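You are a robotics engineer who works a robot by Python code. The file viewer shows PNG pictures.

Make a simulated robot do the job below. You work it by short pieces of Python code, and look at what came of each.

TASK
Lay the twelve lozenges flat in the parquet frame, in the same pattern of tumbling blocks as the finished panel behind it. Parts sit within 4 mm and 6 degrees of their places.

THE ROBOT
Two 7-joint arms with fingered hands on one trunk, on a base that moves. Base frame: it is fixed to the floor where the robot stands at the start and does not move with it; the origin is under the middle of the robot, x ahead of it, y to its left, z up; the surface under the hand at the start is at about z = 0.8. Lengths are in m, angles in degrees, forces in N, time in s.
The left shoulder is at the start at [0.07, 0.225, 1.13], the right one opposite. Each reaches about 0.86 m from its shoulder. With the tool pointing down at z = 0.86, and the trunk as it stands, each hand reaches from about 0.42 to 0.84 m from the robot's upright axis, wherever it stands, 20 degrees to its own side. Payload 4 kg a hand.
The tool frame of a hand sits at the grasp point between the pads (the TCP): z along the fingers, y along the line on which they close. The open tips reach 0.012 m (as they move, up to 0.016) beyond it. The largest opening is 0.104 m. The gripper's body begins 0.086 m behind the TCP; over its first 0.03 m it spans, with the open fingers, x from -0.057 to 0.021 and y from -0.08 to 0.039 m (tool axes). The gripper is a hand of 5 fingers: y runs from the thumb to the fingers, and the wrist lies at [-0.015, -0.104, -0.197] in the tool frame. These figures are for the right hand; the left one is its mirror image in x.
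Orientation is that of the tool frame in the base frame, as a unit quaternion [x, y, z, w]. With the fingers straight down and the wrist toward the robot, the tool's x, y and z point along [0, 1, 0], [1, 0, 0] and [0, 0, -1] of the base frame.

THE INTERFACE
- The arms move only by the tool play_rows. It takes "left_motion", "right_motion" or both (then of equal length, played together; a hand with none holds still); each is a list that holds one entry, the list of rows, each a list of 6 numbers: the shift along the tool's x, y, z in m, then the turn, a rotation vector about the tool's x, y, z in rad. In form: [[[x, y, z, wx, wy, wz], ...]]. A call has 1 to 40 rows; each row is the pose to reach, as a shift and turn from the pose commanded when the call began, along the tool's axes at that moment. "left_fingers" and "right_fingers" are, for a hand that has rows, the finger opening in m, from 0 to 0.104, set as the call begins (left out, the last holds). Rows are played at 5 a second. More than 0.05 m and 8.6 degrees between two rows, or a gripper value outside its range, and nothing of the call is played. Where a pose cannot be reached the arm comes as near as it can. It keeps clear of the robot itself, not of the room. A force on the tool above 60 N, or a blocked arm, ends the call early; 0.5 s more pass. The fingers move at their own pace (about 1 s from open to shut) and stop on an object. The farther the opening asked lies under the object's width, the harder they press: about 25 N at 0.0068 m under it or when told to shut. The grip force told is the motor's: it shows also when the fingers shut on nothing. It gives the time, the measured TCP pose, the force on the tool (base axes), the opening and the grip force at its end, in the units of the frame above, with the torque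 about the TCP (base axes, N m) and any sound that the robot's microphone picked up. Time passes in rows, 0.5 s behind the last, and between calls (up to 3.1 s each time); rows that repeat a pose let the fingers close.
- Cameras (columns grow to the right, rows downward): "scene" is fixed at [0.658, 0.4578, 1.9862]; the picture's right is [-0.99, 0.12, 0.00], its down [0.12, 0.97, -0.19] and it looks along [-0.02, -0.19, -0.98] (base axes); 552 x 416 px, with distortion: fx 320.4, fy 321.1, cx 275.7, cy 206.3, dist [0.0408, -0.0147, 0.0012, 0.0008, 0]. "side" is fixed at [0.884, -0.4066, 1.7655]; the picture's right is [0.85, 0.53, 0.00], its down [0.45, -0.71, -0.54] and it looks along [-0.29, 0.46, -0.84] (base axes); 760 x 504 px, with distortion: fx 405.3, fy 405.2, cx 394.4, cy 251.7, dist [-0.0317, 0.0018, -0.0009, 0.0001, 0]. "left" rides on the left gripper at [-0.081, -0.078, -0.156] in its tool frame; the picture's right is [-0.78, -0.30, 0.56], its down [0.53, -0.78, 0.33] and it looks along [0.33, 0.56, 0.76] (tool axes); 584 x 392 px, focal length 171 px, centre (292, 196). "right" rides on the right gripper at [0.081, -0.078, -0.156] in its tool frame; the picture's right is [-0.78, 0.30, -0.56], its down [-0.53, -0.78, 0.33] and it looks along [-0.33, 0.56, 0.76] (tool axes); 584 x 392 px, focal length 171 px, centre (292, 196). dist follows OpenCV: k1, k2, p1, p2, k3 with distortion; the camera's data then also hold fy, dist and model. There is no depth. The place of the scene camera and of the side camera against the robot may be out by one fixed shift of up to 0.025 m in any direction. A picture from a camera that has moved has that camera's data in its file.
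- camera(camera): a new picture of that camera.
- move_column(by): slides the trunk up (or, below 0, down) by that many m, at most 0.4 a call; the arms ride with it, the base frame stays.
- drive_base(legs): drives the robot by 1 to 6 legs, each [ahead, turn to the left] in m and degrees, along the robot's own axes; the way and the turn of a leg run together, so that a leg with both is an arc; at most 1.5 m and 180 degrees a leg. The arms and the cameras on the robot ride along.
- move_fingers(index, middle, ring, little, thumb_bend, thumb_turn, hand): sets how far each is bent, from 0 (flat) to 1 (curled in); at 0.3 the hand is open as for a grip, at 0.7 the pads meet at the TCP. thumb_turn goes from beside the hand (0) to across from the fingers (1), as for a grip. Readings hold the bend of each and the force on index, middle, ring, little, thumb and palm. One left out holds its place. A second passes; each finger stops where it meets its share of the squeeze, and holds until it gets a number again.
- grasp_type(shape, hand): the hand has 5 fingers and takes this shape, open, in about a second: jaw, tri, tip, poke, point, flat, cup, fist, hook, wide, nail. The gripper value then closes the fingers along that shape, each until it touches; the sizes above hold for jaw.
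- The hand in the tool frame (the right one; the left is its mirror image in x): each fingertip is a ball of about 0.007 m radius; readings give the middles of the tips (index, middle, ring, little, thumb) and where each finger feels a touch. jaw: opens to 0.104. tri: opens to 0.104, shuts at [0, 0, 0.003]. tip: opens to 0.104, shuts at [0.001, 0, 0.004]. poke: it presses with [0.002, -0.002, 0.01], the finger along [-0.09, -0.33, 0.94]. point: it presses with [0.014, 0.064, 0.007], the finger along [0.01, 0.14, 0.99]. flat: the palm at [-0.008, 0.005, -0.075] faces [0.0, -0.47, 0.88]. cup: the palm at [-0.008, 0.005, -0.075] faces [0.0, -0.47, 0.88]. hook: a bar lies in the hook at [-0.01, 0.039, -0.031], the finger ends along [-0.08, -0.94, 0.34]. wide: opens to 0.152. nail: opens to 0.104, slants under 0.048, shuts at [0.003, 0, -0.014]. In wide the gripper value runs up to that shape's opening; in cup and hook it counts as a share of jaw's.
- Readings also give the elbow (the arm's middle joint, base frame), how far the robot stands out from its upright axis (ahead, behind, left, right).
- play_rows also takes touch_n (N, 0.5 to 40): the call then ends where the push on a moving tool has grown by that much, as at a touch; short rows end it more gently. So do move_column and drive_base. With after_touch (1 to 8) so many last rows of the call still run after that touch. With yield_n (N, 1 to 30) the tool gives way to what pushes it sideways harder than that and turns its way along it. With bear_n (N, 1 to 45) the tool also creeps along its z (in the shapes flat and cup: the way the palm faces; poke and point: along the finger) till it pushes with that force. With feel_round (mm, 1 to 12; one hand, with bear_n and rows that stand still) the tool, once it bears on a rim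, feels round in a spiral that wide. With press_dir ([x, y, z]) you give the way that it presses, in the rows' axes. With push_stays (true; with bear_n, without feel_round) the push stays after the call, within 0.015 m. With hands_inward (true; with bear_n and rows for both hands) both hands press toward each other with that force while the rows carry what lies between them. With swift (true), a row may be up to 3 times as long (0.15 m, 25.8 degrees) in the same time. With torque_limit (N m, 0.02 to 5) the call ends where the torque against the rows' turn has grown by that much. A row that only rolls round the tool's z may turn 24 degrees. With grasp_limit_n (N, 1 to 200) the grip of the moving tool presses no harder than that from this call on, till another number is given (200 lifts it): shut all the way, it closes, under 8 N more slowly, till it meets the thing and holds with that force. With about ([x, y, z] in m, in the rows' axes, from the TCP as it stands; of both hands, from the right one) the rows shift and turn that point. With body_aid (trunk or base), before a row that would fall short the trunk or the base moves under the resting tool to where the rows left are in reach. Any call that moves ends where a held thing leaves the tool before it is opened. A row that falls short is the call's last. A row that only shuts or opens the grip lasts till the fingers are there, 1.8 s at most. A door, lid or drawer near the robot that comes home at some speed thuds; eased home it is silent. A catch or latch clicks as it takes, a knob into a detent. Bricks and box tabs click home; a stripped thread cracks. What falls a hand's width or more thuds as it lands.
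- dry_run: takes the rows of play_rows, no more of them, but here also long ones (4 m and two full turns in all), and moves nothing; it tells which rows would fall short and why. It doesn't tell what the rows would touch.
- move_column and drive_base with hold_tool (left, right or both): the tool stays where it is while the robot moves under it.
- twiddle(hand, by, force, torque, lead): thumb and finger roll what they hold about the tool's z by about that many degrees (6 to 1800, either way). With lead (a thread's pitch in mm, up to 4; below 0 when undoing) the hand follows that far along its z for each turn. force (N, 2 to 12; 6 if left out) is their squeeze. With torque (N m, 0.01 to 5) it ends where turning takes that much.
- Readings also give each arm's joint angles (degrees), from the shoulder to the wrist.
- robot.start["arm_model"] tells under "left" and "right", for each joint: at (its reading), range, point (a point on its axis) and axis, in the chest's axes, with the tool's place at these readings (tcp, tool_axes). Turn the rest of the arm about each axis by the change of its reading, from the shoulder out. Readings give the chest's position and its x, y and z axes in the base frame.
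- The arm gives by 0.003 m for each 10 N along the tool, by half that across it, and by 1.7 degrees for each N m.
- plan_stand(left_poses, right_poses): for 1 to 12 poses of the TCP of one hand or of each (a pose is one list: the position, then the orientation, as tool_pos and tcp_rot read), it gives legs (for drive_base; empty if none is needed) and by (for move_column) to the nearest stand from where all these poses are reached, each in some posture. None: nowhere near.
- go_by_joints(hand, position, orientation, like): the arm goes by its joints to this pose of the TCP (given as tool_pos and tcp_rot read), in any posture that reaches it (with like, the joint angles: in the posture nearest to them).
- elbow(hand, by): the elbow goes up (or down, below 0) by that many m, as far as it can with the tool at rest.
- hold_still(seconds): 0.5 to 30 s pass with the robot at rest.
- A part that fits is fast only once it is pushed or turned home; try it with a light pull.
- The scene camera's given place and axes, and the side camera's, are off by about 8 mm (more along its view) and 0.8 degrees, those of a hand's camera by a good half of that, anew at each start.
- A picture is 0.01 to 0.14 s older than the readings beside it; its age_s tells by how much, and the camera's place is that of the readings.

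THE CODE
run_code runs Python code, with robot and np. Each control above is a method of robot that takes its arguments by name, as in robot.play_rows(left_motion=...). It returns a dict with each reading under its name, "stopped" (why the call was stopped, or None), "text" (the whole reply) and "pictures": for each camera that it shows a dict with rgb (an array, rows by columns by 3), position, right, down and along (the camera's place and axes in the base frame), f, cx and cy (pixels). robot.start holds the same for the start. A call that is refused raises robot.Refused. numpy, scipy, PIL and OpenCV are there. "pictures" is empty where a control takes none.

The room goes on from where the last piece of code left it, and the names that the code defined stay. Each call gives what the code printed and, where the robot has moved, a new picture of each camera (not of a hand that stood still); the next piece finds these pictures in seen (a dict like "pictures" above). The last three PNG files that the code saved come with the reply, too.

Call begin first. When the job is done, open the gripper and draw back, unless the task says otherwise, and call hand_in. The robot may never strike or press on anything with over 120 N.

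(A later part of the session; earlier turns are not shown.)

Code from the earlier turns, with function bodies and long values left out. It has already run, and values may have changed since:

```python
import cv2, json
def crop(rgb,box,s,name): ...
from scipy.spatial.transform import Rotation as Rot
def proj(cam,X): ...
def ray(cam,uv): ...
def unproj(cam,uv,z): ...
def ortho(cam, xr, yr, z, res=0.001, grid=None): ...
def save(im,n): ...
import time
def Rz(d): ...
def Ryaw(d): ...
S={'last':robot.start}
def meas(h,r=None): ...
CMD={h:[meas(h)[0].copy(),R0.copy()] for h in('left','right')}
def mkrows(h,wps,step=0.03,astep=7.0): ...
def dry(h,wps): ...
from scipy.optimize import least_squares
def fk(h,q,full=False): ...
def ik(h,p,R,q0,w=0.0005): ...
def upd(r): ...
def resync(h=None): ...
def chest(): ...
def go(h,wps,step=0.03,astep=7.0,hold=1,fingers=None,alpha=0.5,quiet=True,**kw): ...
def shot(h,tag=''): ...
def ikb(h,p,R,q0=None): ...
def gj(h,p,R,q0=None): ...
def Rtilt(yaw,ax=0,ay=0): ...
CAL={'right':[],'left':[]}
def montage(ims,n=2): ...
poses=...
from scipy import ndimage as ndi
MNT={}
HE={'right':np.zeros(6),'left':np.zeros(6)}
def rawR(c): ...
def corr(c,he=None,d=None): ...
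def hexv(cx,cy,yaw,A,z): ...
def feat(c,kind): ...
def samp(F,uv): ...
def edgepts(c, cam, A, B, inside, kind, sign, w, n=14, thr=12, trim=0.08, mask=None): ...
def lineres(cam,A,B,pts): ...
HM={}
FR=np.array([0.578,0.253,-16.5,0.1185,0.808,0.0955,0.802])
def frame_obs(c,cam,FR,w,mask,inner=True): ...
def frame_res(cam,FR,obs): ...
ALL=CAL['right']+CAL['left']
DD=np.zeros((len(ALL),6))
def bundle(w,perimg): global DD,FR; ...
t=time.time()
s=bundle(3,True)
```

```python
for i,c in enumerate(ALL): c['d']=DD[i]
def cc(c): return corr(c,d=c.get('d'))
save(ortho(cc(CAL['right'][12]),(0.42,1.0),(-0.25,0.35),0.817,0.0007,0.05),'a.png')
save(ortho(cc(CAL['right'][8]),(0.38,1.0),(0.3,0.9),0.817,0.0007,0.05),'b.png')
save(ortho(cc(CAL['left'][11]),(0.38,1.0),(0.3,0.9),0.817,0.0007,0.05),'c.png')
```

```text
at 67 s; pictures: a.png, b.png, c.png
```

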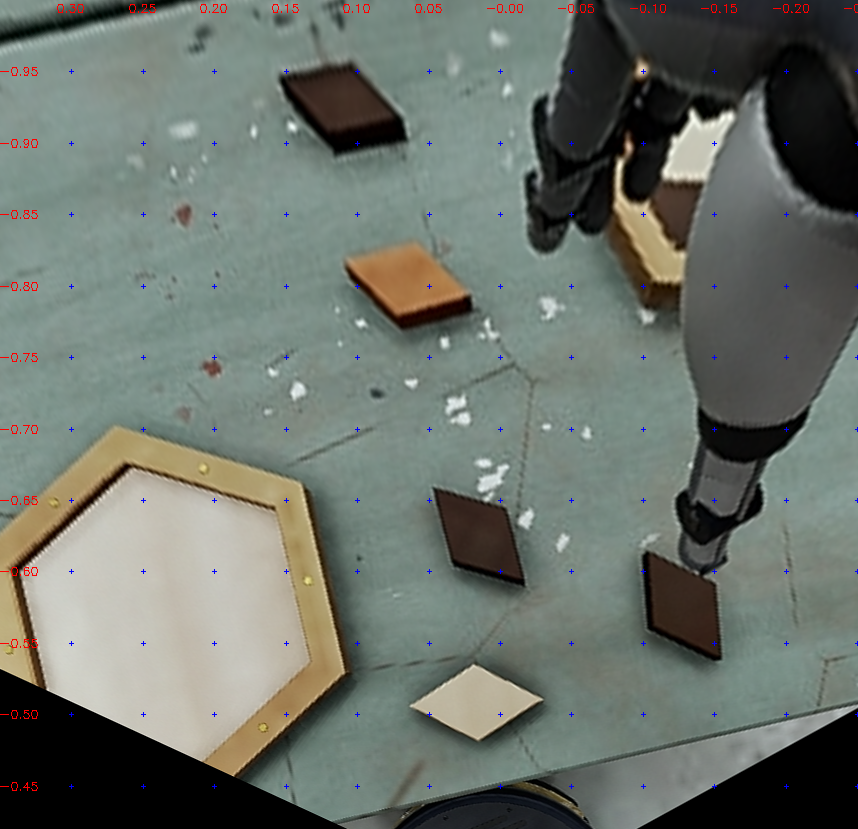

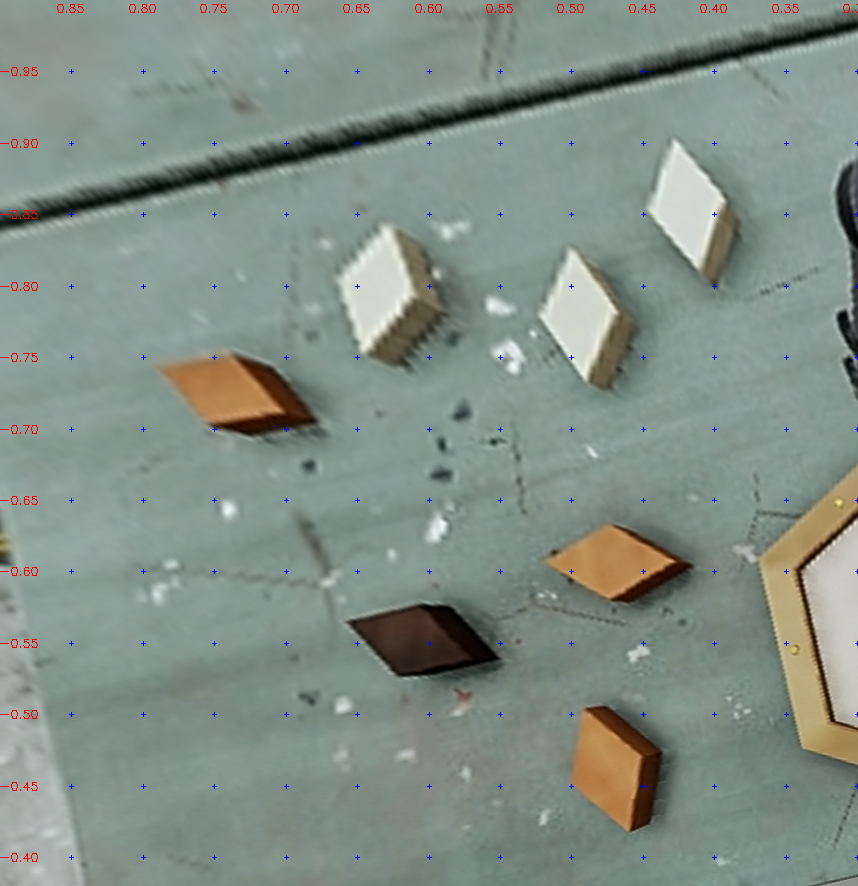

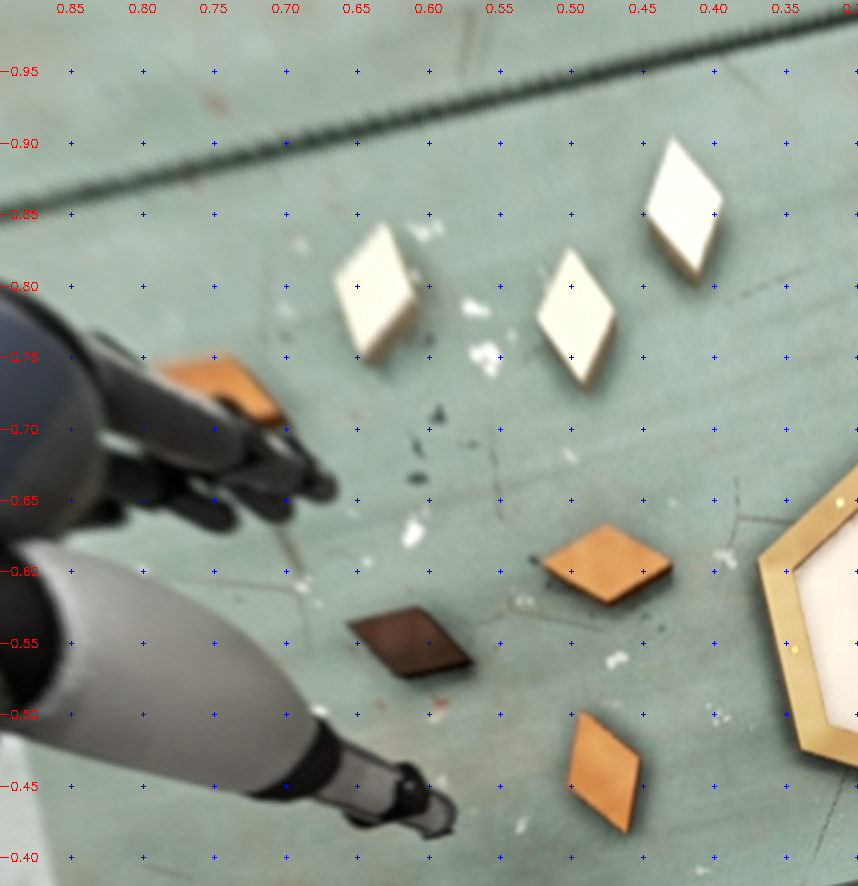

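```python
def lozv(x,y,yaw,a,z):
    c,s=np.cos(np.radians(yaw)),np.sin(np.radians(yaw)); L=a*np.sqrt(3)/2; W=a/2
    l=np.array([[L,0],[0,W],[-L,0],[0,-W]])
    return np.c_[x+l[:,0]*c-l[:,1]*s,y+l[:,0]*s+l[:,1]*c,np.full(4,z)]
def edgergb(c,cam,A,B,w,n=10,thr=14,trim=0.12,mask=None,sig=2.5,bias=0.0):
    t=np.linspace(trim,1-trim,n)[:,None]; X=A+(B-A)*t
    if np.any((X-cam['position'])@cam['along']<0.03): return np.zeros((0,2))
    uv=proj(cam,X); e=uv[-1]-uv[0]; e/=np.linalg.norm(e); nn=np.array([-e[1],e[0]])
    s=np.arange(-w-2,w+2.01,0.25); out=[]
    if 'f32' not in c: c['f32']=c['rgb'].astype(np.float32)
    F=c['f32']; H,W=F.shape[:2]
    for p in uv:
        if not(w+3<p[0]<W-w-4 and w+3<p[1]<H-w-4): continue
        if mask is not None and mask[int(p[1]),int(p[0])]: continue
        q=np.array([p+e*k+s[:,None]*nn for k in(-1,0,1)]).astype(np.float32)
        pr=np.stack([samp(F[...,j],q).mean(0) for j in range(3)],1)
        g=np.linalg.norm(ndi.gaussian_filter1d(pr,sig,axis=0,order=1),axis=1)*4
        gg=g*np.exp(-bias*(s/w)**2)
        i=np.argmax(gg[8:-8])+8
        while 0<i<len(g)-1 and max(g[i-1],g[i+1])>g[i]: i+=1 if g[i+1]>g[i-1] else -1
        if g[i]<thr or i<=8 or i>=len(g)-9: continue
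        off=0.5*(g[i-1]-g[i+1])/(g[i-1]-2*g[i]+g[i+1]-1e-9)
        out.append(p+nn*(s[i]+0.25*off))
    return np.array(out).reshape(-1,2)
def prism_obs(c,cam,Vt,Vb,w,mask,bottom=True,neartop=True):
    obs=[]; ctr=Vt.mean(0)
    for k in range(4):
        A,B=Vt[k],Vt[(k+1)%4]; e=B-A; nrm=np.cross(e,Vt[k]-Vb[k]); nrm/=np.linalg.norm(nrm)
        if nrm@(A-ctr)<0: nrm=-nrm
        vis=(cam['position']-A)@nrm>0
        if not vis:
            p=edgergb(c,cam,A,B,w,mask=mask)
            if len(p): obs.append((0,k,p))
        else:
            wid=abs(lineres(cam,A,B,proj(cam,(Vb[k]+Vb[(k+1)%4])[None]/2)))[0]
            if wid>3.5:
                ww=min(w,max(1.5,wid*0.45))
                if neartop:
                    p=edgergb(c,cam,A,B,ww,mask=mask)
                    if len(p): obs.append((0,k,p))
                if bottom:
                    p=edgergb(c,cam,Vb[k],Vb[(k+1)%4],ww,mask=mask)
                    if len(p): obs.append((1,k,p))
    return obs
def prism_res(cam,Vt,Vb,obs):
    V=[Vt,Vb]
    return np.concatenate([lineres(cam,V[t][k],V[t][(k+1)%4],p) for t,k,p in obs]+[np.zeros(0)])
def rob(r,s=0.4): r=r/s; return np.sign(r)*np.sqrt(2*np.log1p(r*r/2))
LZ={'D1':[0.578,-0.128,35],'W1':[0.508,0.017,-87],'D2':[0.625,0.015,43.5],'O1':[0.805,0.065,73],'D3':[0.933,0.108,71],
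    'O2':[0.605,0.474,89],'O3':[0.461,0.477,21],'D4':[0.551,0.613,73],'W2':[0.857,0.421,11],'W3':[0.78,0.497,7],'W4':[0.797,0.638,-8],'O4':[0.728,0.747,68]}
def fitloz(x0,cs,free=False,a=0.054,zt=0.817,zb=0.806,ws=(4,2.5,2),masks=None):
    x=np.r_[x0[:3],a,zt,zb].astype(float); nf=6 if free else 3
    cams=[cc(c) for c in cs]
    for w in ws:
        OB=[prism_obs(c,cam,lozv(*x[:4],x[4]),lozv(*x[:4],x[5]),w,(masks[i] if masks else HM.get(c['h']))) for i,(c,cam) in enumerate(zip(cs,cams))]
        def f(y,raw=False):
            z=np.r_[y,x[nf:]]
            r=np.concatenate([prism_res(cam,lozv(*z[:4],z[4]),lozv(*z[:4],z[5]),o) for cam,o in zip(cams,OB)])
            return r if raw else np.r_[rob(r,0.3*w/2),(y[:3]-x[:3])/[.02,.02,20]]
        s=least_squares(f,x[:nf],x_scale=np.array([.001,.001,1,.001,.001,.001])[:nf]); x[:nf]=s.x
    r=f(s.x,True)
    return x,np.median(abs(r)),len(r)
for k,v in LZ.items():
    cs=[c for c in ALL if np.linalg.norm(c['position'][:2]-v[:2])<0.45]
    x,m,n=fitloz(v,cs,free=True); print(k,x,round(m,2),n)
```

```text
D1 [ 0.5779 -0.1304 34.7395  0.0526  0.8141  0.8   ] 0.19 161
W1 [  0.5088   0.0173 -86.9575   0.0542   0.8151   0.8027] 0.16 242
D2 [ 0.6273  0.0153 44.4522  0.053   0.8148  0.8005] 0.2 635
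O1 [ 0.8067  0.0664 75.0624  0.0542  0.8154  0.8012] 0.14 721
D3 [ 0.9345  0.1134 71.6433  0.0529  0.8154  0.8014] 0.14 613
O2 [ 0.6075  0.4762 90.0614  0.0537  0.8151  0.8   ] 0.11 510
O3 [ 0.4604  0.478  20.3528  0.0544  0.8151  0.8009] 0.12 669
D4 [ 0.5521  0.6179 73.3735  0.0529  0.8148  0.8007] 0.18 377
W2 [ 0.8589  0.4216 10.7173  0.0554  0.8154  0.8022] 0.14 618
W3 [0.782  0.4976 5.5228 0.0549 0.8155 0.7999] 0.13 518
W4 [  0.799    0.6356 -11.8733   0.0621   0.8176   0.809 ] 0.1 33
O4 [ 0.7109  0.7595 63.0241 -0.5135  1.0326  1.0106] 0.05 9
at 67 s; pictures: none, as the robot has not moved
```

```python
def still(h,n=5,fingers=None,**kw):
    a={h+'_motion':[[[0.]*6]*n]}
    if fingers is not None: a[h+'_fingers']=float(fingers)
    return upd(robot.play_rows(**a,**kw))
ims=[]
for sh in('tri','tip','nail'):
    r=upd(robot.grasp_type(shape=sh,hand='right'))
    for g in(0.065,0.055,0.046,0.035,0.0):
        r=still('right',5,g)
        print(sh,g,r['right_finger_gap'],(np.array(r['right_fingertips'])*1000).round(1).tolist(),r['right_bend'])
        if g==0.046: ims.append(cv2.resize(shot('right')['rgb'][130:310,220:400],None,fx=3.3,fy=3.3,interpolation=cv2.INTER_CUBIC))
save(np.hstack(ims),'a.png')
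```

```text
tri 0.065 0.0644 [[9.0, 39.3, 4.1], [-9.7, 39.0, 3.9], [-25.1, -7.5, -55.3], [-35.9, -9.0, -61.9], [-0.1, -39.8, 2.5]] [0.45, 0.45, 0.95, 0.96, 0.45, 0.99]
tri 0.055 0.0551 [[8.9, 34.1, 3.6], [-8.9, 34.9, 4.2], [-25.1, -7.5, -55.3], [-35.9, -9.0, -61.9], [0.0, -35.0, 2.9]] [0.49, 0.49, 0.95, 0.96, 0.49, 1.0]
tri 0.046 0.0447 [[8.1, 29.8, 4.6], [-9.4, 29.6, 4.0], [-25.1, -7.5, -55.3], [-35.9, -9.0, -61.9], [0.7, -30.8, 2.9]] [0.52, 0.53, 0.95, 0.96, 0.53, 1.0]
tri 0.035 0.0352 [[8.0, 24.9, 4.1], [-9.5, 25.2, 3.2], [-25.1, -7.5, -55.3], [-35.5, -8.4, -61.3], [0.5, -24.4, 2.9]] [0.56, 0.57, 0.95, 0.96, 0.56, 1.0]
tri 0.0 0.0 [[10.6, 0.7, 3.2], [-11.7, 0.7, 0.9], [-24.8, -6.8, -62.3], [-35.3, -7.0, -67.5], [-0.2, 3.7, -0.3]] [0.71, 0.72, 1.0, 1.0, 0.74, 1.0]
tip 0.065 0.0652 [[-0.4, 39.5, 3.6], [-9.1, -4.2, -46.8], [-25.0, -7.5, -56.3], [-36.1, -7.9, -61.5], [-0.4, -41.5, 3.2]] [0.44, 0.93, 0.95, 0.96, 0.46, 1.0]
tip 0.055 0.0529 [[-0.3, 33.7, 4.5], [-9.1, -4.2, -46.8], [-25.0, -6.7, -55.2], [-36.1, -7.9, -61.5], [0.5, -35.0, 2.8]] [0.49, 0.93, 0.95, 0.96, 0.49, 1.0]
tip 0.046 0.0445 [[-0.2, 29.8, 3.9], [-9.1, -4.2, -46.8], [-25.0, -6.7, -55.2], [-37.0, -7.9, -62.2], [-0.3, -30.4, 3.3]] [0.52, 0.93, 0.95, 0.96, 0.53, 1.0]
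tip 0.035 0.0359 [[0.6, 25.4, 4.4], [-9.1, -4.2, -46.8], [-24.7, -7.4, -56.0], [-35.8, -7.7, -62.0], [0.2, -26.1, 3.1]] [0.56, 0.93, 0.95, 0.96, 0.56, 1.0]
tip 0.0 0.0 [[2.9, 0.5, 2.8], [-8.4, -3.8, -56.0], [-23.9, -6.9, -63.3], [-35.7, -6.9, -68.7], [-5.4, -4.4, 2.0]] [0.71, 0.99, 1.0, 1.0, 0.7, 1.0]
nail 0.065 0.0648 [[-0.3, 39.8, -0.7], [-9.0, -3.8, -46.8], [-25.0, -7.2, -54.9], [-36.1, -7.2, -61.8], [1.2, -39.0, -2.4]] [0.47, 0.93, 0.95, 0.96, 0.4, 1.0]
nail 0.055 0.0546 [[-0.3, 34.3, -9.4], [-9.0, -3.8, -46.8], [-25.0, -7.2, -54.9], [-36.1, -7.2, -61.8], [-0.1, -34.9, -9.1]] [0.54, 0.93, 0.95, 0.96, 0.38, 1.0]
nail 0.046 0.0447 [[1.1, 30.0, -13.5], [-9.0, -3.8, -46.8], [-24.7, -6.9, -56.0], [-36.6, -8.1, -61.8], [1.1, -30.9, -13.6]] [0.6, 0.93, 0.95, 0.96, 0.4, 1.0]
nail 0.035 0.0347 [[1.5, 25.2, -14.6], [-9.0, -3.8, -46.8], [-24.9, -7.0, -55.3], [-36.0, -7.7, -61.8], [1.8, -25.2, -15.2]] [0.67, 0.93, 0.95, 0.96, 0.48, 1.0]
nail 0.0 0.0 [[4.9, 1.3, -14.1], [-9.6, -4.2, -54.2], [-24.7, -6.6, -62.4], [-35.6, -6.8, -67.8], [2.2, -6.0, -15.2]] [0.77, 0.98, 1.0, 1.0, 0.51, 1.0]
at 99 s; pictures: scene, right, side, a.png
```

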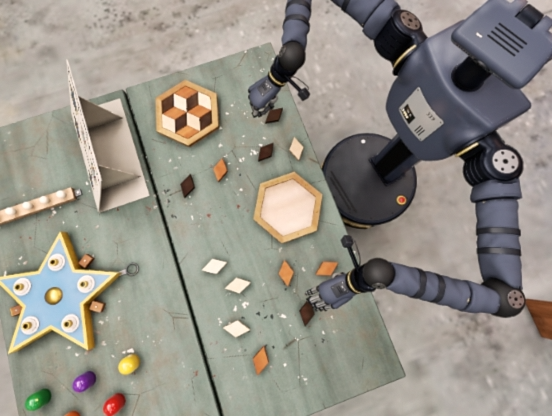

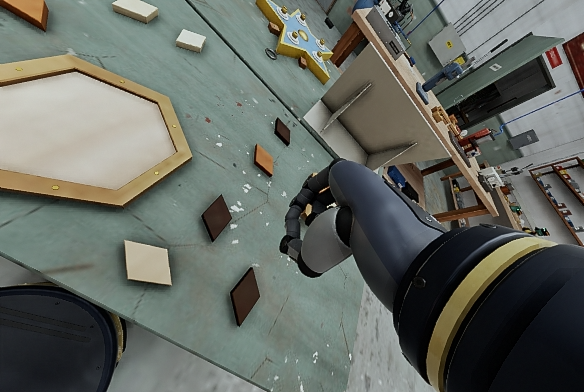

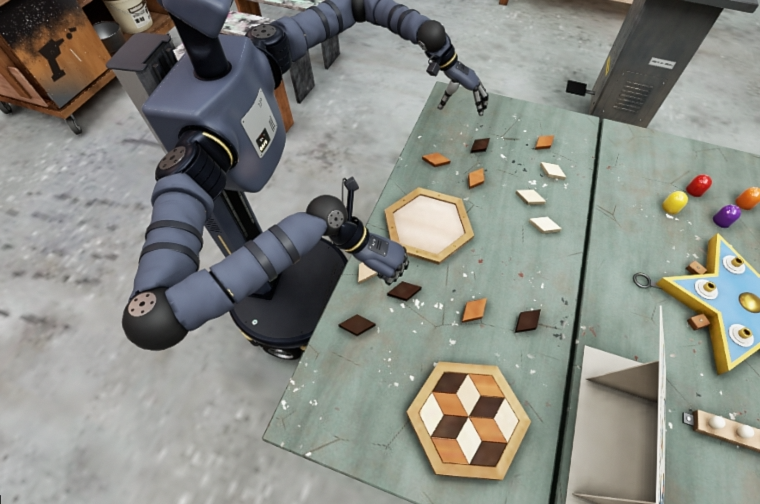

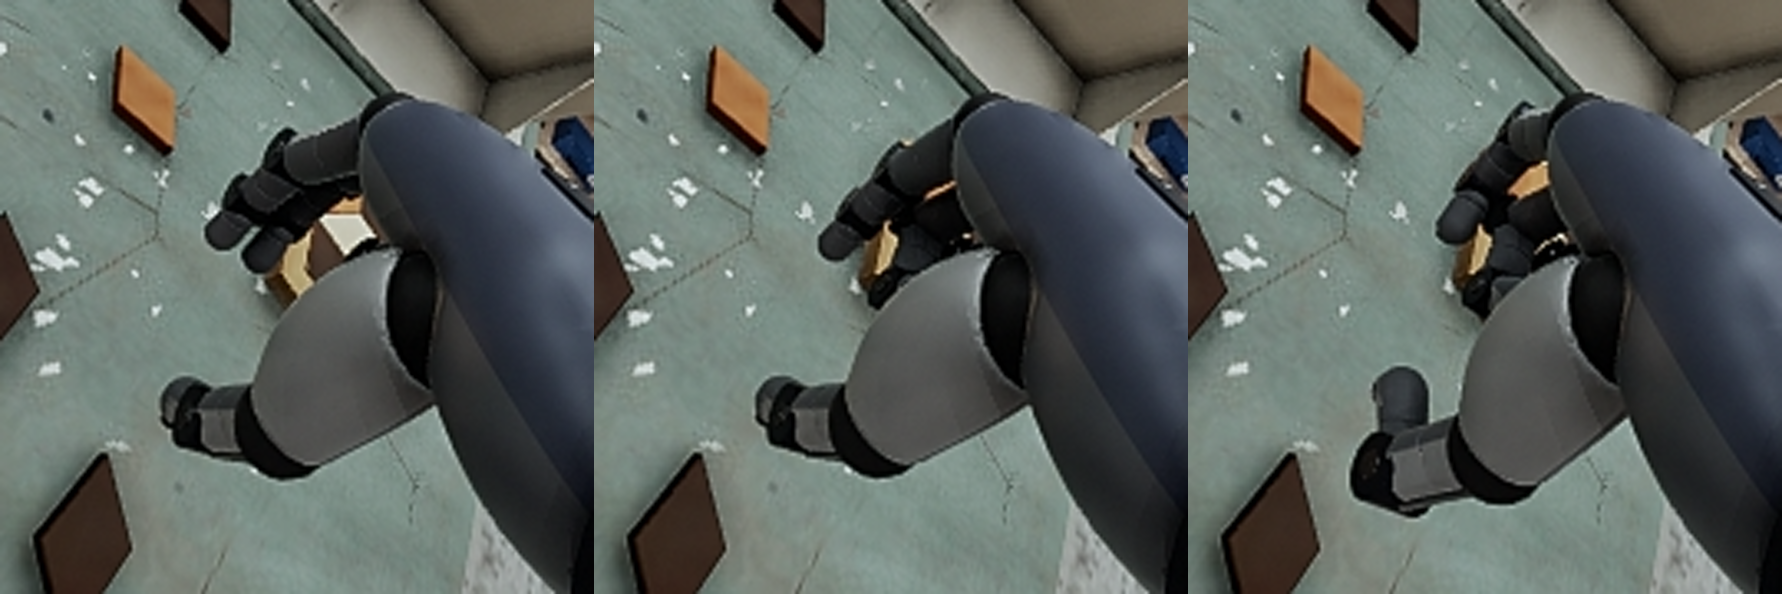

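```python
upd(robot.grasp_type(shape='tri',hand='right')); still('right',4,0.035)
def touchdown(h,zmin,step=0.0006,n=2.0):
    p,R=CMD[h]; q=p.copy(); q[2]=zmin
    r=go(h,[(q,R)],step=step,hold=0,touch_n=n)
    r2=upd(robot.hold_still(seconds=0.6))
    print('touch z',r[h+'_tool_pos'],r2[h+'_tool_pos'],'F',r2[h+'_wrist_force'],'ff',r2[h+'_finger forces'],'tips z',np.array(r2[h+'_fingertips'])[[0,1,4],2])
    return r
go('right',[([0.70,-0.05,0.87],Ryaw(23)),([0.70,-0.05,0.826],Ryaw(23))],quiet=False)
r=touchdown('right',0.806)
print(r['text'])
go('right',[([0.70,-0.05,0.87],Ryaw(23)),([0.57,0.239,0.87],Ryaw(43)),([0.57,0.239,0.832],Ryaw(43))],quiet=False)
r=touchdown('right',0.812)
go('right',[([0.57,0.239,0.87],Ryaw(43))],quiet=False)
```

```text
right pos [ 0.6987 -0.0509  0.826 ] err mm [-1.3 -0.9  0. ] deg [-0.1   0.06  0.25] F [-0.2, -0.2, 0.3] gap 0.0331 q [86.7, 63.6, -110.9, 105.6, 45.7, -44.7, 64.5]
STOPPED: stopped in row 29 (right hand): the force on the tool changed by as much as was asked; the commanded pose now lies on the row's line, as far along as the tool got
touch z [0.6994, -0.0493, 0.811] [0.6995, -0.0492, 0.811] F [0.8, -0.4, 0.9] ff [0.1, 0.0, 0.1, 0.1, 0.6, 0.1] tips z [0.0042 0.0043 0.0024]
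time_s: 112.2
left_tool_pos: [0.4998, 0.5219, 0.9987]
left_tcp_rot: [0.553, 0.833, -0.003, -0.001]
left_wrist_force: [0.2, 0.1, 0.1]
left_torque: [-0.01, 0.0, 0.04]
left_finger_gap: 0.1039
left_grip_force: 0.1
left_shape: jaw
left_bend: [0.3, 0.3, 0.3, 0.3, 0.3, 0.97]
left_finger forces: [0.0, 0.0, 0.0, 0.0, 0.1, 0.0]
left_fingertips: [[-0.0056, 0.0575, 0.002], [0.0105, 0.0602, 0.0045], [0.028, 0.0592, 0.0003], [0.0429, 0.0569, -0.0191], [-0.0001, -0.0589, 0.0016]]
left_joint angles: [89.0, 60.6, -82.3, 104.0, 65.1, -70.4, 47.0]
left_elbow: [0.1037, 0.5887, 1.1566]
right_tool_pos: [0.6994, -0.0493, 0.811]
right_tcp_rot: [0.553, 0.833, 0.002, -0.001]
right_wrist_force: [0.6, -0.1, -0.1]
right_torque: [-0.01, 0.02, -0.05]
right_finger_gap: 0.0341
right_grip_force: 0.0
right_shape: tri
right_bend: [0.56, 0.57, 0.95, 0.96, 0.57, 1.0]
right_finger forces: [0.0, 0.0, 0.1, 0.0, 0.4, 0.0]
right_fingertips: [[0.0076, 0.0234, 0.0042], [-0.0095, 0.0235, 0.0043], [-0.025, -0.0072, -0.0544], [-0.0363, -0.0077, -0.0618], [0.0002, -0.0244, 0.0032]]
right_touch: [-, -, -, -, [0.0036, -0.0291, 0.0124]]
right_joint angles: [84.7, 62.8, -110.7, 104.4, 43.8, -43.6, 65.8]
right_elbow: [0.4777, -0.3554, 1.1385]
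right joints allow a turn about the tool's z of: [140.0, -20.0]
trunk travel left (down, up): [-0.656, 0.284]
robot x, y, heading: [0.0681, 0.0293, 22.6]
stands out: [0.667, 0.27, 0.573, 0.584]
chest position: [0.0641, 0.0273, 1.1606]
chest axes: [[0.9248, 0.3805, -0.0001], [-0.3805, 0.9248, 0.0], [0.0001, 0.0001, 1.0]]
stopped in row 29 (right hand): the force on the tool changed by as much as was asked; the commanded pose now lies on the row's line, as far along as the tool got
right pos [0.5688 0.2379 0.8314] err mm [-1.2 -1.1 -0.6] deg [ 0.16 -0.2  -0.08] F [-0.2, -0.5, -1.6] gap 0.034 q [83.6, 22.5, -105.9, 99.6, 43.4, -58.0, 74.5]
STOPPED: stopped in row 21 (right hand): the force on the tool changed by as much as was asked; the commanded pose now lies on the row's line, as far along as the tool got
touch z [0.5694, 0.238, 0.822] [0.5692, 0.2382, 0.822] F [-0.8, 0.6, 0.4] ff [0.5, 0.0, 0.0, 0.1, 0.1, 0.0] tips z [0.004  0.0043 0.003 ]
right pos [0.5698 0.2376 0.8695] err mm [-0.2 -1.4 -0.5] deg [ 0.24  0.27 -0.08] F [-0.2, -0.6, 0.1] gap 0.0349 q [86.5, 23.8, -102.7, 101.8, 48.2, -60.6, 71.9]
at 123 s; pictures: scene, right, side
```

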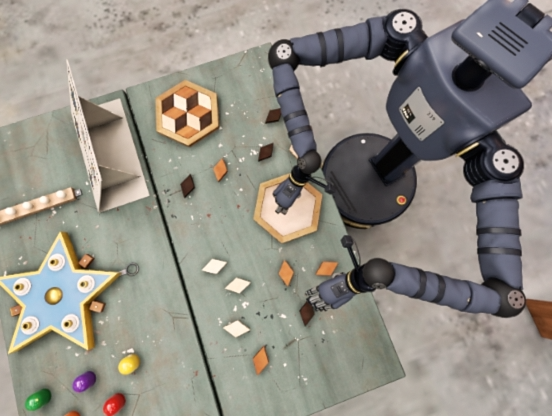

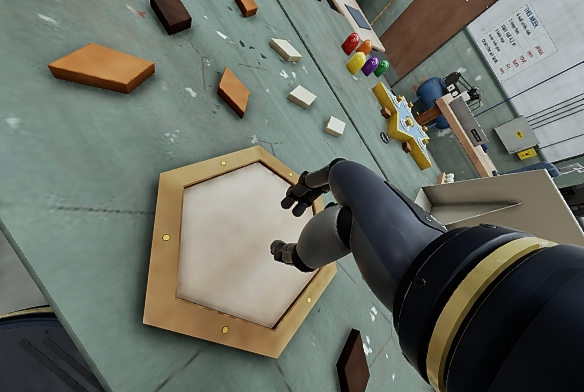

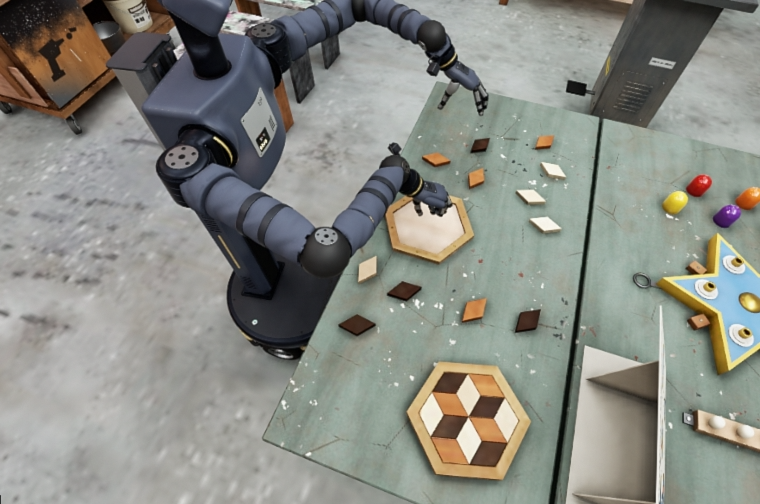

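```python
MK={}
def mkmask(h,gaps,poss,yaw):
    out=[]
    for g in gaps:
        cs=[]
        for p in poss:
            go(h,[(p,Ryaw(yaw))],fingers=g,hold=4); cs.append(shot(h))
        st=np.array([c['rgb'] for c in cs]).astype(np.float32)
        lum=st.mean(3); 
        m=(lum.max(0)-lum.min(0)<22)&(lum.mean(0)<150)&((st[...,1]-st[...,0]).max(0)<12)
        m=ndi.binary_opening(ndi.binary_closing(m,iterations=1),iterations=2)
        body=np.zeros_like(m,np.uint8)
        poly=np.array([[345,160],[375,172],[445,228],[490,224],[584,252],[584,392],[420,392],[392,315],[352,255],[330,180]])
        if h=='left': poly=np.c_[584-poly[:,0],poly[:,1]+4]
        cv2.fillPoly(body,[poly.astype(np.int32)],1); m|=body>0
        lab,nl=ndi.label(m); m=lab==lab[350,500 if h=='right' else 84]
        m=ndi.binary_dilation(ndi.binary_fill_holes(m),iterations=4); MK[h,g]=m
        im=cs[0]['rgb'].copy(); im[m^ndi.binary_erosion(m)]=(255,0,0)
        out.append(cv2.resize(im[130:330,190:400],None,fx=3.5,fy=3.5,interpolation=cv2.INTER_NEAREST))
    return np.hstack(out)
save(mkmask('right',[0.047,0.062],[[0.55,0.22,0.85],[0.50,0.21,0.86],[0.66,0.21,0.86],[0.70,0.30,0.86]],43),'a.png')
```

```text
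at 136 s; pictures: scene, right, side, a.png
```

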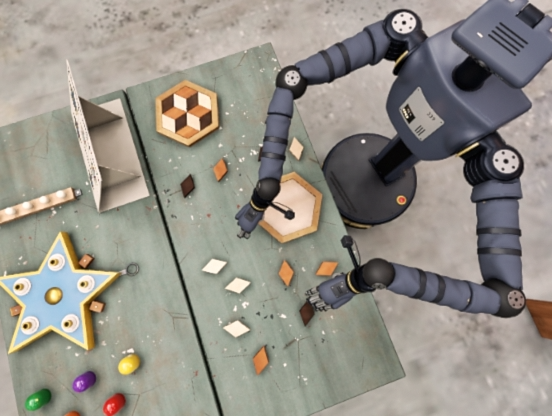

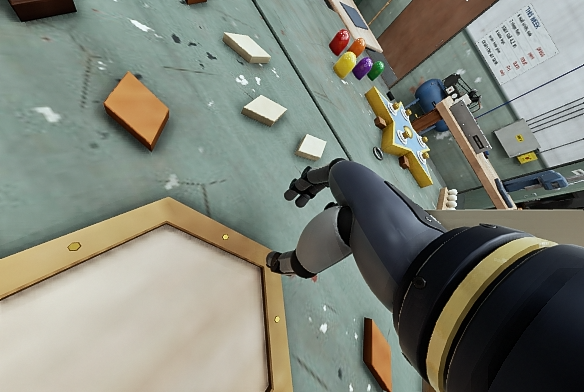

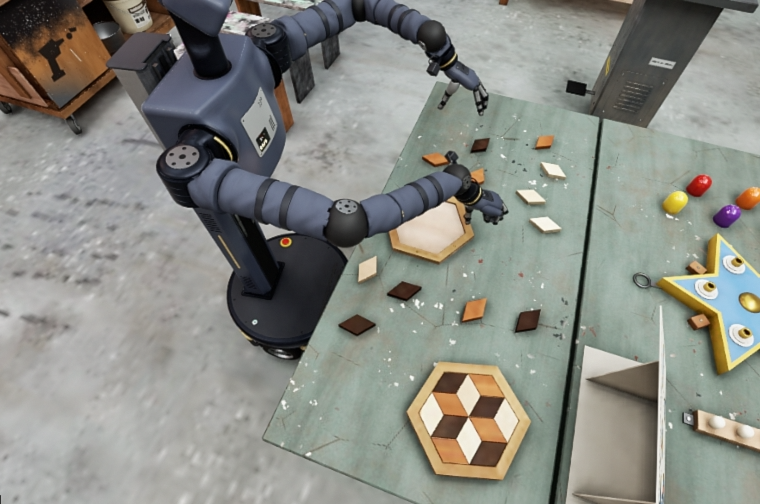

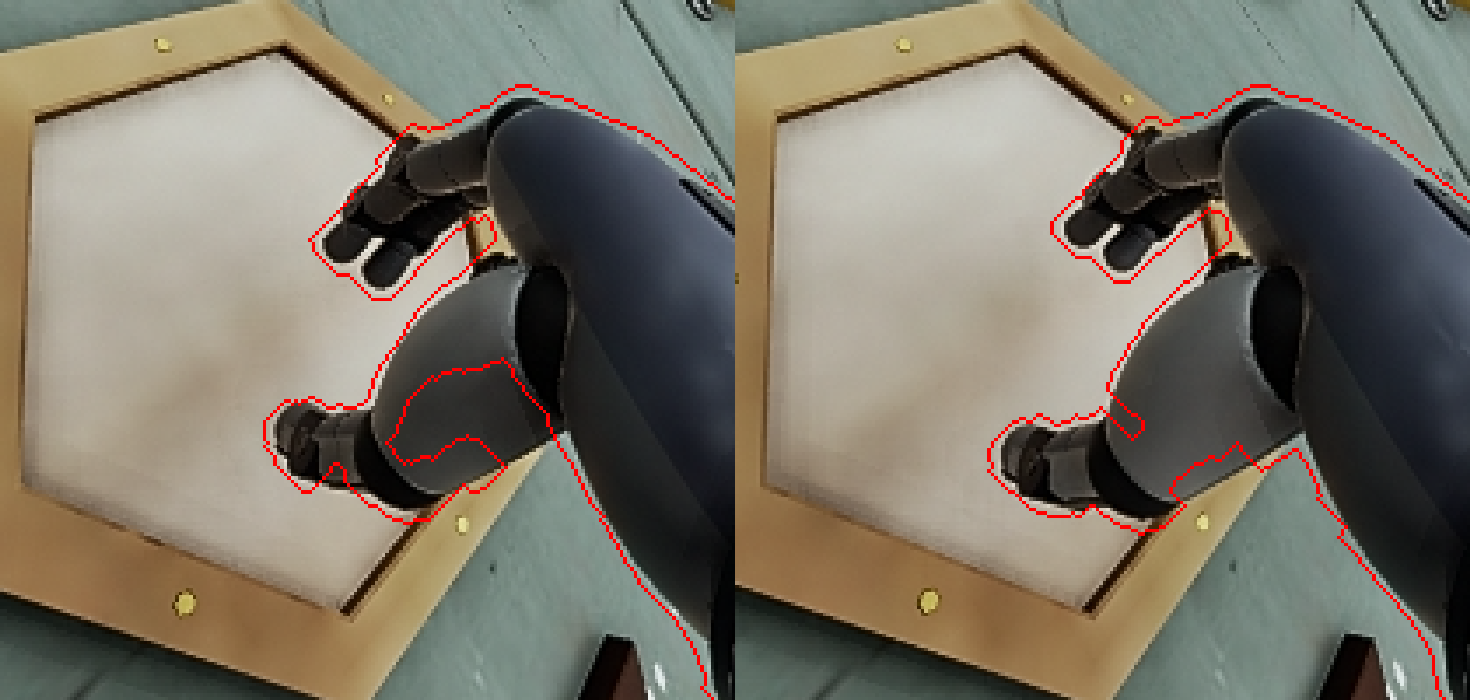

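```python
def patch(h):
    for g in(0.047,0.062):
        b=np.zeros((392,584),np.uint8); poly=np.array([[296,244],[311,218],[333,204],[355,204],[356,258],[313,281],[280,274],[276,250]])
        if h=='left': poly=np.c_[584-poly[:,0],poly[:,1]+4]
        cv2.fillPoly(b,[poly.astype(np.int32)],1); MK[h,g]=ndi.binary_fill_holes(MK[h,g]|(b>0))
patch('right')
ZT=0.8147; ZB=0.8005; TH=0.0142; A_L=0.054
def mk(c):
    g=c['tips'][0,1]-c['tips'][4,1]-0.0145
    return MK[c['h'],0.047 if g<0.054 else 0.062]
def draw(c,cam,polys,s=4,box=None,cols=None):
    box=box or ((200,140,380,320) if c['h']=='right' else (204,140,384,320))
    im=cv2.resize(c['rgb'][box[1]:box[3],box[0]:box[2]],None,fx=s,fy=s,interpolation=cv2.INTER_CUBIC)
    for i,V in enumerate(polys):
        uv=((proj(cam,V)+0.5-box[:2])*s-0.5)
        cv2.polylines(im,[(uv*16).astype(np.int32)],True,cols[i] if cols else (0,255,255),1,cv2.LINE_AA,4)
    return im
def wrap(a,m=180): return (a+m/2)%m-m/2
def hover(h,name,gyaw,z=0.85,zs=0.88):
    x=LZ[name]; p0,Rc=CMD[h]
    up=[(np.r_[p0[:2],max(p0[2],zs)],Rc)] if p0[2]<zs-0.005 else []
    go(h,up+[([x[0],x[1],max(zs,z)],Ryaw(gyaw)),([x[0],x[1],z],Ryaw(gyaw))],fingers=0.062,hold=2,quiet=False)
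    c=shot(h,name); xx,m,n=fitloz(x,[c],zt=ZT,zb=ZB,ws=(5,3,2),masks=[mk(c)])
    print(name,'was',np.array(x),'now',xx[:3],m,n); LZ[name]=xx[:3]
    return c,draw(c,cc(c),[lozv(*xx[:4],ZT),lozv(*xx[:4],ZB)],box=(170,140,414,340),s=4)
LZ.update(D1=[0.5779,-0.1304,34.7],W1=[0.5088,0.0173,-87],D2=[0.6273,0.0153,44.5],O1=[0.8067,0.0664,75],D3=[0.9345,0.1134,71.6],O2=[0.6075,0.4762,90],O3=[0.4604,0.478,20.4],D4=[0.5521,0.6179,73.4],W2=[0.8589,0.4216,10.7],W3=[0.782,0.4976,5.5])
c,im=hover('right','W1',33); save(im,'a.png')
```

```text
right pos [0.5076 0.0156 0.8516] err mm [-1.2 -1.7  1.6] deg [-0.05 -0.1   0.13] F [0.4, 0.2, -0.3] gap 0.0599 q [84.3, 60.4, -113.3, 138.7, 27.7, -66.5, 85.2]
W1 was [  0.5088   0.0173 -87.    ] now [  0.5097   0.0171 -86.7781] 0.11675447932307156 29
at 140 s; pictures: scene, right, side, a.png
```

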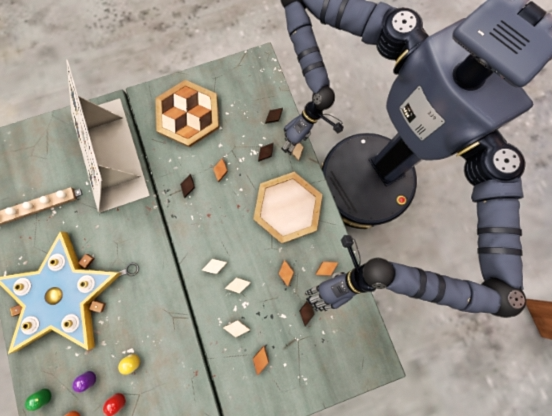

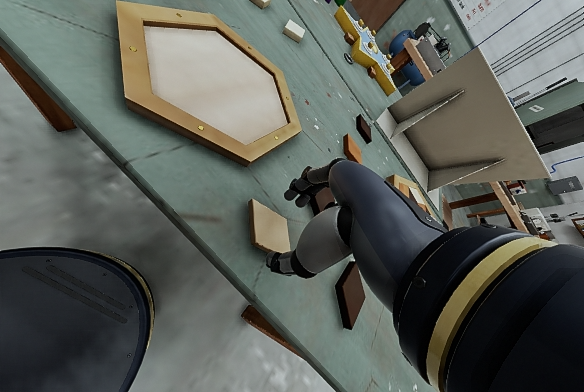

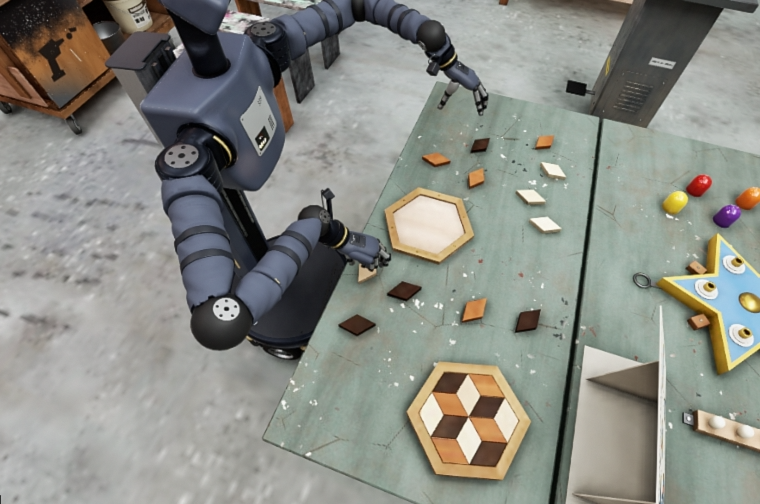

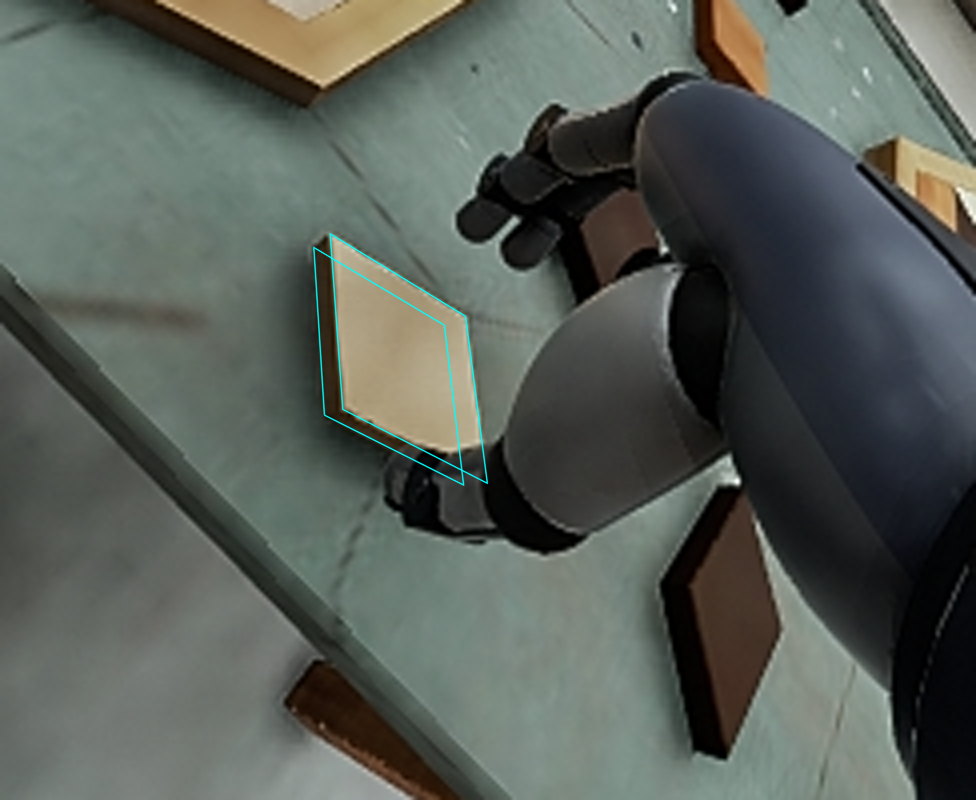

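```python
def grasp_pose(x,gy_hint,sh=0.0028):
    cands=[x[2]+d for d in(60,120,240,300)]
    gy=min(cands,key=lambda a:abs(wrap(a-gy_hint,360))); gy=gy_hint+wrap(gy-gy_hint,360)
    n=np.array([np.cos(np.radians(gy)),np.sin(np.radians(gy))]); t=np.array([-n[1],n[0]])
    V=lozv(x[0],x[1],x[2],A_L,0)[:,:2]-np.array(x[:2]); side=V[np.argsort(-V@n)[:2]].mean(0)
    return np.array(x[:2])+t*np.sign(side@t)*sh,gy
def info(h):
    r=S['last']; print(h,'p',r[h+'_tool_pos'],'F',r[h+'_wrist_force'],'gap',r[h+'_finger_gap'],'grip',r[h+'_grip_force'],'ff',r[h+'_finger forces'],'\n   tips',(np.array(r[h+'_fingertips'])[[0,1,4]]*1000).round(1).tolist(),'touch',r.get(h+'_touch'))
h='right'
xy,gy=grasp_pose(LZ['W1'],33); print(xy,gy)
go(h,[(np.r_[xy,0.835],Ryaw(gy)),(np.r_[xy,0.8175],Ryaw(gy))],step=0.008,hold=2,quiet=False)
c0=shot(h); x0,m,n=fitloz(LZ['W1'],[c0],zt=ZT,zb=ZB,ws=(3,2),masks=[mk(c0)]); print(x0,m,n)
still(h,8,0.0,grasp_limit_n=6); info(h)
c1=shot(h); x1,m,n=fitloz(LZ['W1'],[c1],zt=ZT,zb=ZB,ws=(3,2),masks=[mk(c1)]); print(x1,m,n)
go(h,[(np.r_[xy,0.85],Ryaw(gy))],step=0.008,hold=2,quiet=False); info(h)
c2=shot(h)
V=[lozv(*x1[:4],ZT),lozv(*x1[:4],ZB)]
save(np.hstack([draw(c0,cc(c0),[lozv(*x0[:4],ZT)],s=5,box=(235,170,345,290)),draw(c1,cc(c1),V,s=5,box=(235,170,345,290)),draw(c2,cc(c1),V,s=5,box=(235,170,345,290))]),'a.png')
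```

```text
[0.5082 0.0194] 33.22193544598011
right pos [0.5079 0.0214 0.8158] err mm [-0.3  2.  -1.7] deg [ 0.05 -0.16 -0.16] F [0.9, -0.1, -0.3] gap 0.0599 q [79.0, 57.7, -114.8, 134.5, 21.1, -64.3, 87.6]
[  0.5096   0.0175 -86.9499   0.054    0.8147   0.8005] 0.17452547320835954 30
right p [0.5082, 0.0212, 0.8158] F [-0.6, 0.0, -0.4] gap 0.043 grip 6.0 ff [3.0, 2.5, 0.0, 0.0, 5.7, 0.1] 
   tips [[8.4, 28.6, 4.3], [-8.9, 28.0, 4.4], [-1.0, -29.7, 3.1]] touch [[0.0089, 0.023, 0.0046], [-0.0091, 0.0215, 0.0042], None, None, [0.0007, -0.025, 0.0022]]
[  0.5115   0.0189 -86.4689   0.054    0.8147   0.8005] 0.16854439752512754 19
STOPPED: stopped in row 5 (right hand): the held thing left the tool; the commanded pose is now the measured one
right pos [0.5085 0.0208 0.8402] err mm [ 0.3  1.4 -9.8] deg [ 0.09 -0.31 -0.16] F [-0.6, -0.3, -0.5] gap 0.0215 q [81.7, 59.3, -112.8, 136.9, 25.7, -65.7, 85.3]
right p [0.5085, 0.0208, 0.8402] F [-0.6, -0.3, -0.5] gap 0.0215 grip 0.1 ff [0.1, 0.0, 0.0, 0.0, 0.1, 0.0] 
   tips [[9.1, 17.5, 4.6], [-9.2, 18.7, 5.0], [-0.4, -19.1, 2.5]] touch None
at 146 s; pictures: scene, right, side, a.png
```

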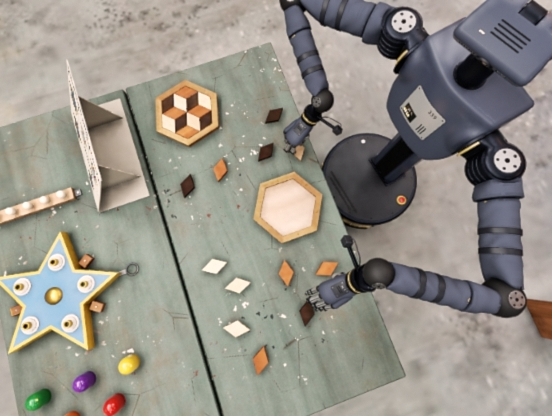

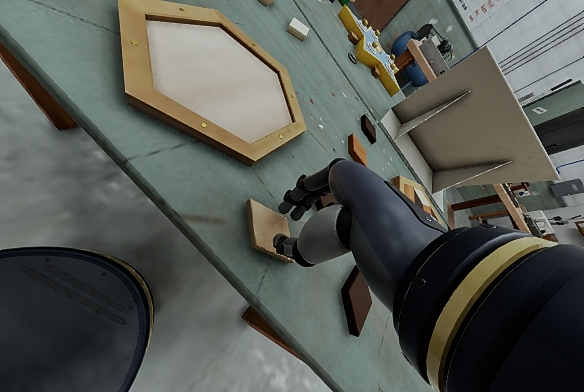

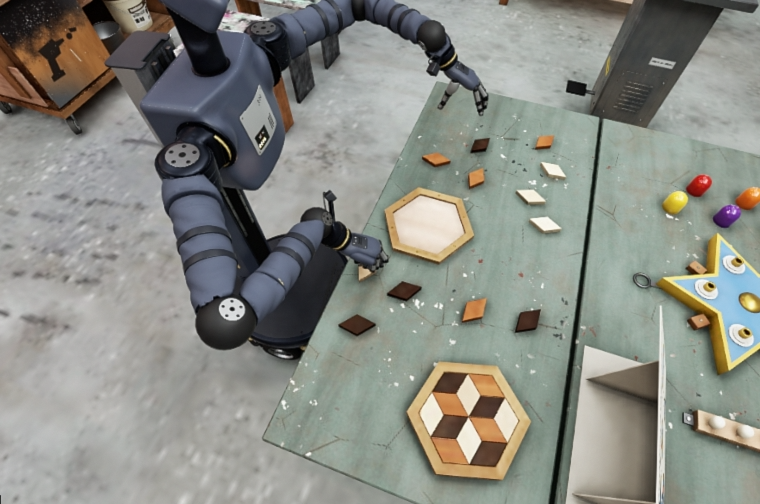

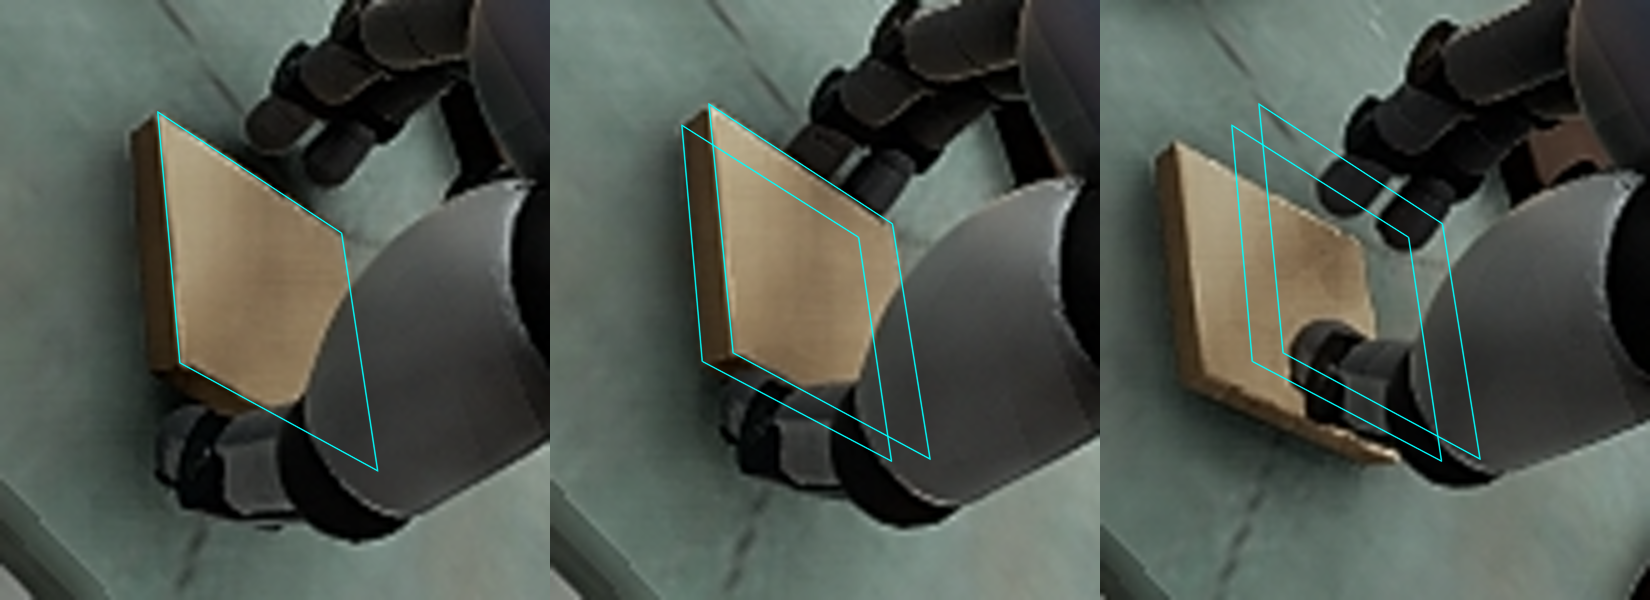

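```python
def camtool(c,d=None):
    t,Rm=MNT[c['h']]; R=rawR(c)@Rm.T; p=c['position']-R@t
    if d is not None:
        D=Rot.from_rotvec(d[3:]).as_matrix(); p=c['tp']+D@(p-c['tp'])+d[:3]; R=D@R
    return p,R
for c in(c0,c1,c2): print(camtool(c)[0],c['tp'],c['cmd'][0])
for hh in('left',):
    cs=CAL[hh]
    for i in range(1,len(cs)):
        a,b=cs[i-1],cs[i]; pa,Ra=camtool(a,a['d']); pb,Rb=camtool(b,b['d'])
        sh=a['cmd'][1].T@(np.array(poses[i][0])-a['cmd'][0]); rr=a['cmd'][1].T@poses[i][1]
        print(((pb-(pa+Ra@sh))*1000).round(1),np.degrees(Rot.from_matrix((Ra@rr).T@Rb).as_rotvec()).round(2),' tp-true',((b['tp']-pb)*1000).round(1))
xx,m,n=fitloz(x1,[c2],zt=ZT,zb=ZB,ws=(5,3,2),masks=[mk(c2)]); print(xx,m,n)
```

```text
[0.5092 0.0214 0.8168] [0.5079 0.0214 0.8158] [0.508  0.0204 0.8166]
[0.5095 0.0212 0.8167] [0.5082 0.0212 0.8158] [0.508  0.0204 0.8166]
[0.5102 0.0202 0.8403] [0.5085 0.0208 0.8402] [0.5085 0.0208 0.8402]
[ 1.6 -0.7 -1.3] [-0.18 -0.26  0.18]  tp-true [-0.7 -0.3  0.3]
[-0.4 -0.2  0.1] [-0.2   0.02 -0.11]  tp-true [ 0.1 -0.  -1.2]
[-0.8  0.3  0.1] [ 0.04 -0.29  0.25]  tp-true [-0.1 -0.  -0.5]
[0.9 1.5 0.2] [ 0.1   0.12 -0.12]  tp-true [-1.2 -0.3  0.4]
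[ 0.2 -1.1 -0.8] [ 0.12 -0.02 -0.11]  tp-true [-0.7  0.4 -0.6]
[-1.1 -0.9 -0.1] [0.23 0.04 0.09]  tp-true [ 0.4 -0.7 -0.1]
[0.8 0.3 1.3] [-0.34  0.42  0.06]  tp-true [1.1 0.7 0.7]
[-0.7  0.9 -1. ] [ 0.25 -0.08  0.22]  tp-true [-1.   0.2  0.3]
[-1.1 -0.3 -0.5] [-0.2   0.13 -0.41]  tp-true [0.8 0.2 0.7]
[1.7 0.1 1.9] [0.2  0.12 0.17]  tp-true [ 0.1 -0.8  0.3]
[ 0.1 -0.  -1.9] [ 0.29 -0.2   0.27]  tp-true [-0.4  1.2  0.2]
[  0.5094   0.0157 -83.4917   0.054    0.8147   0.8005] 0.15385569978398403 19
at 146 s; pictures: none, as the robot has not moved
```

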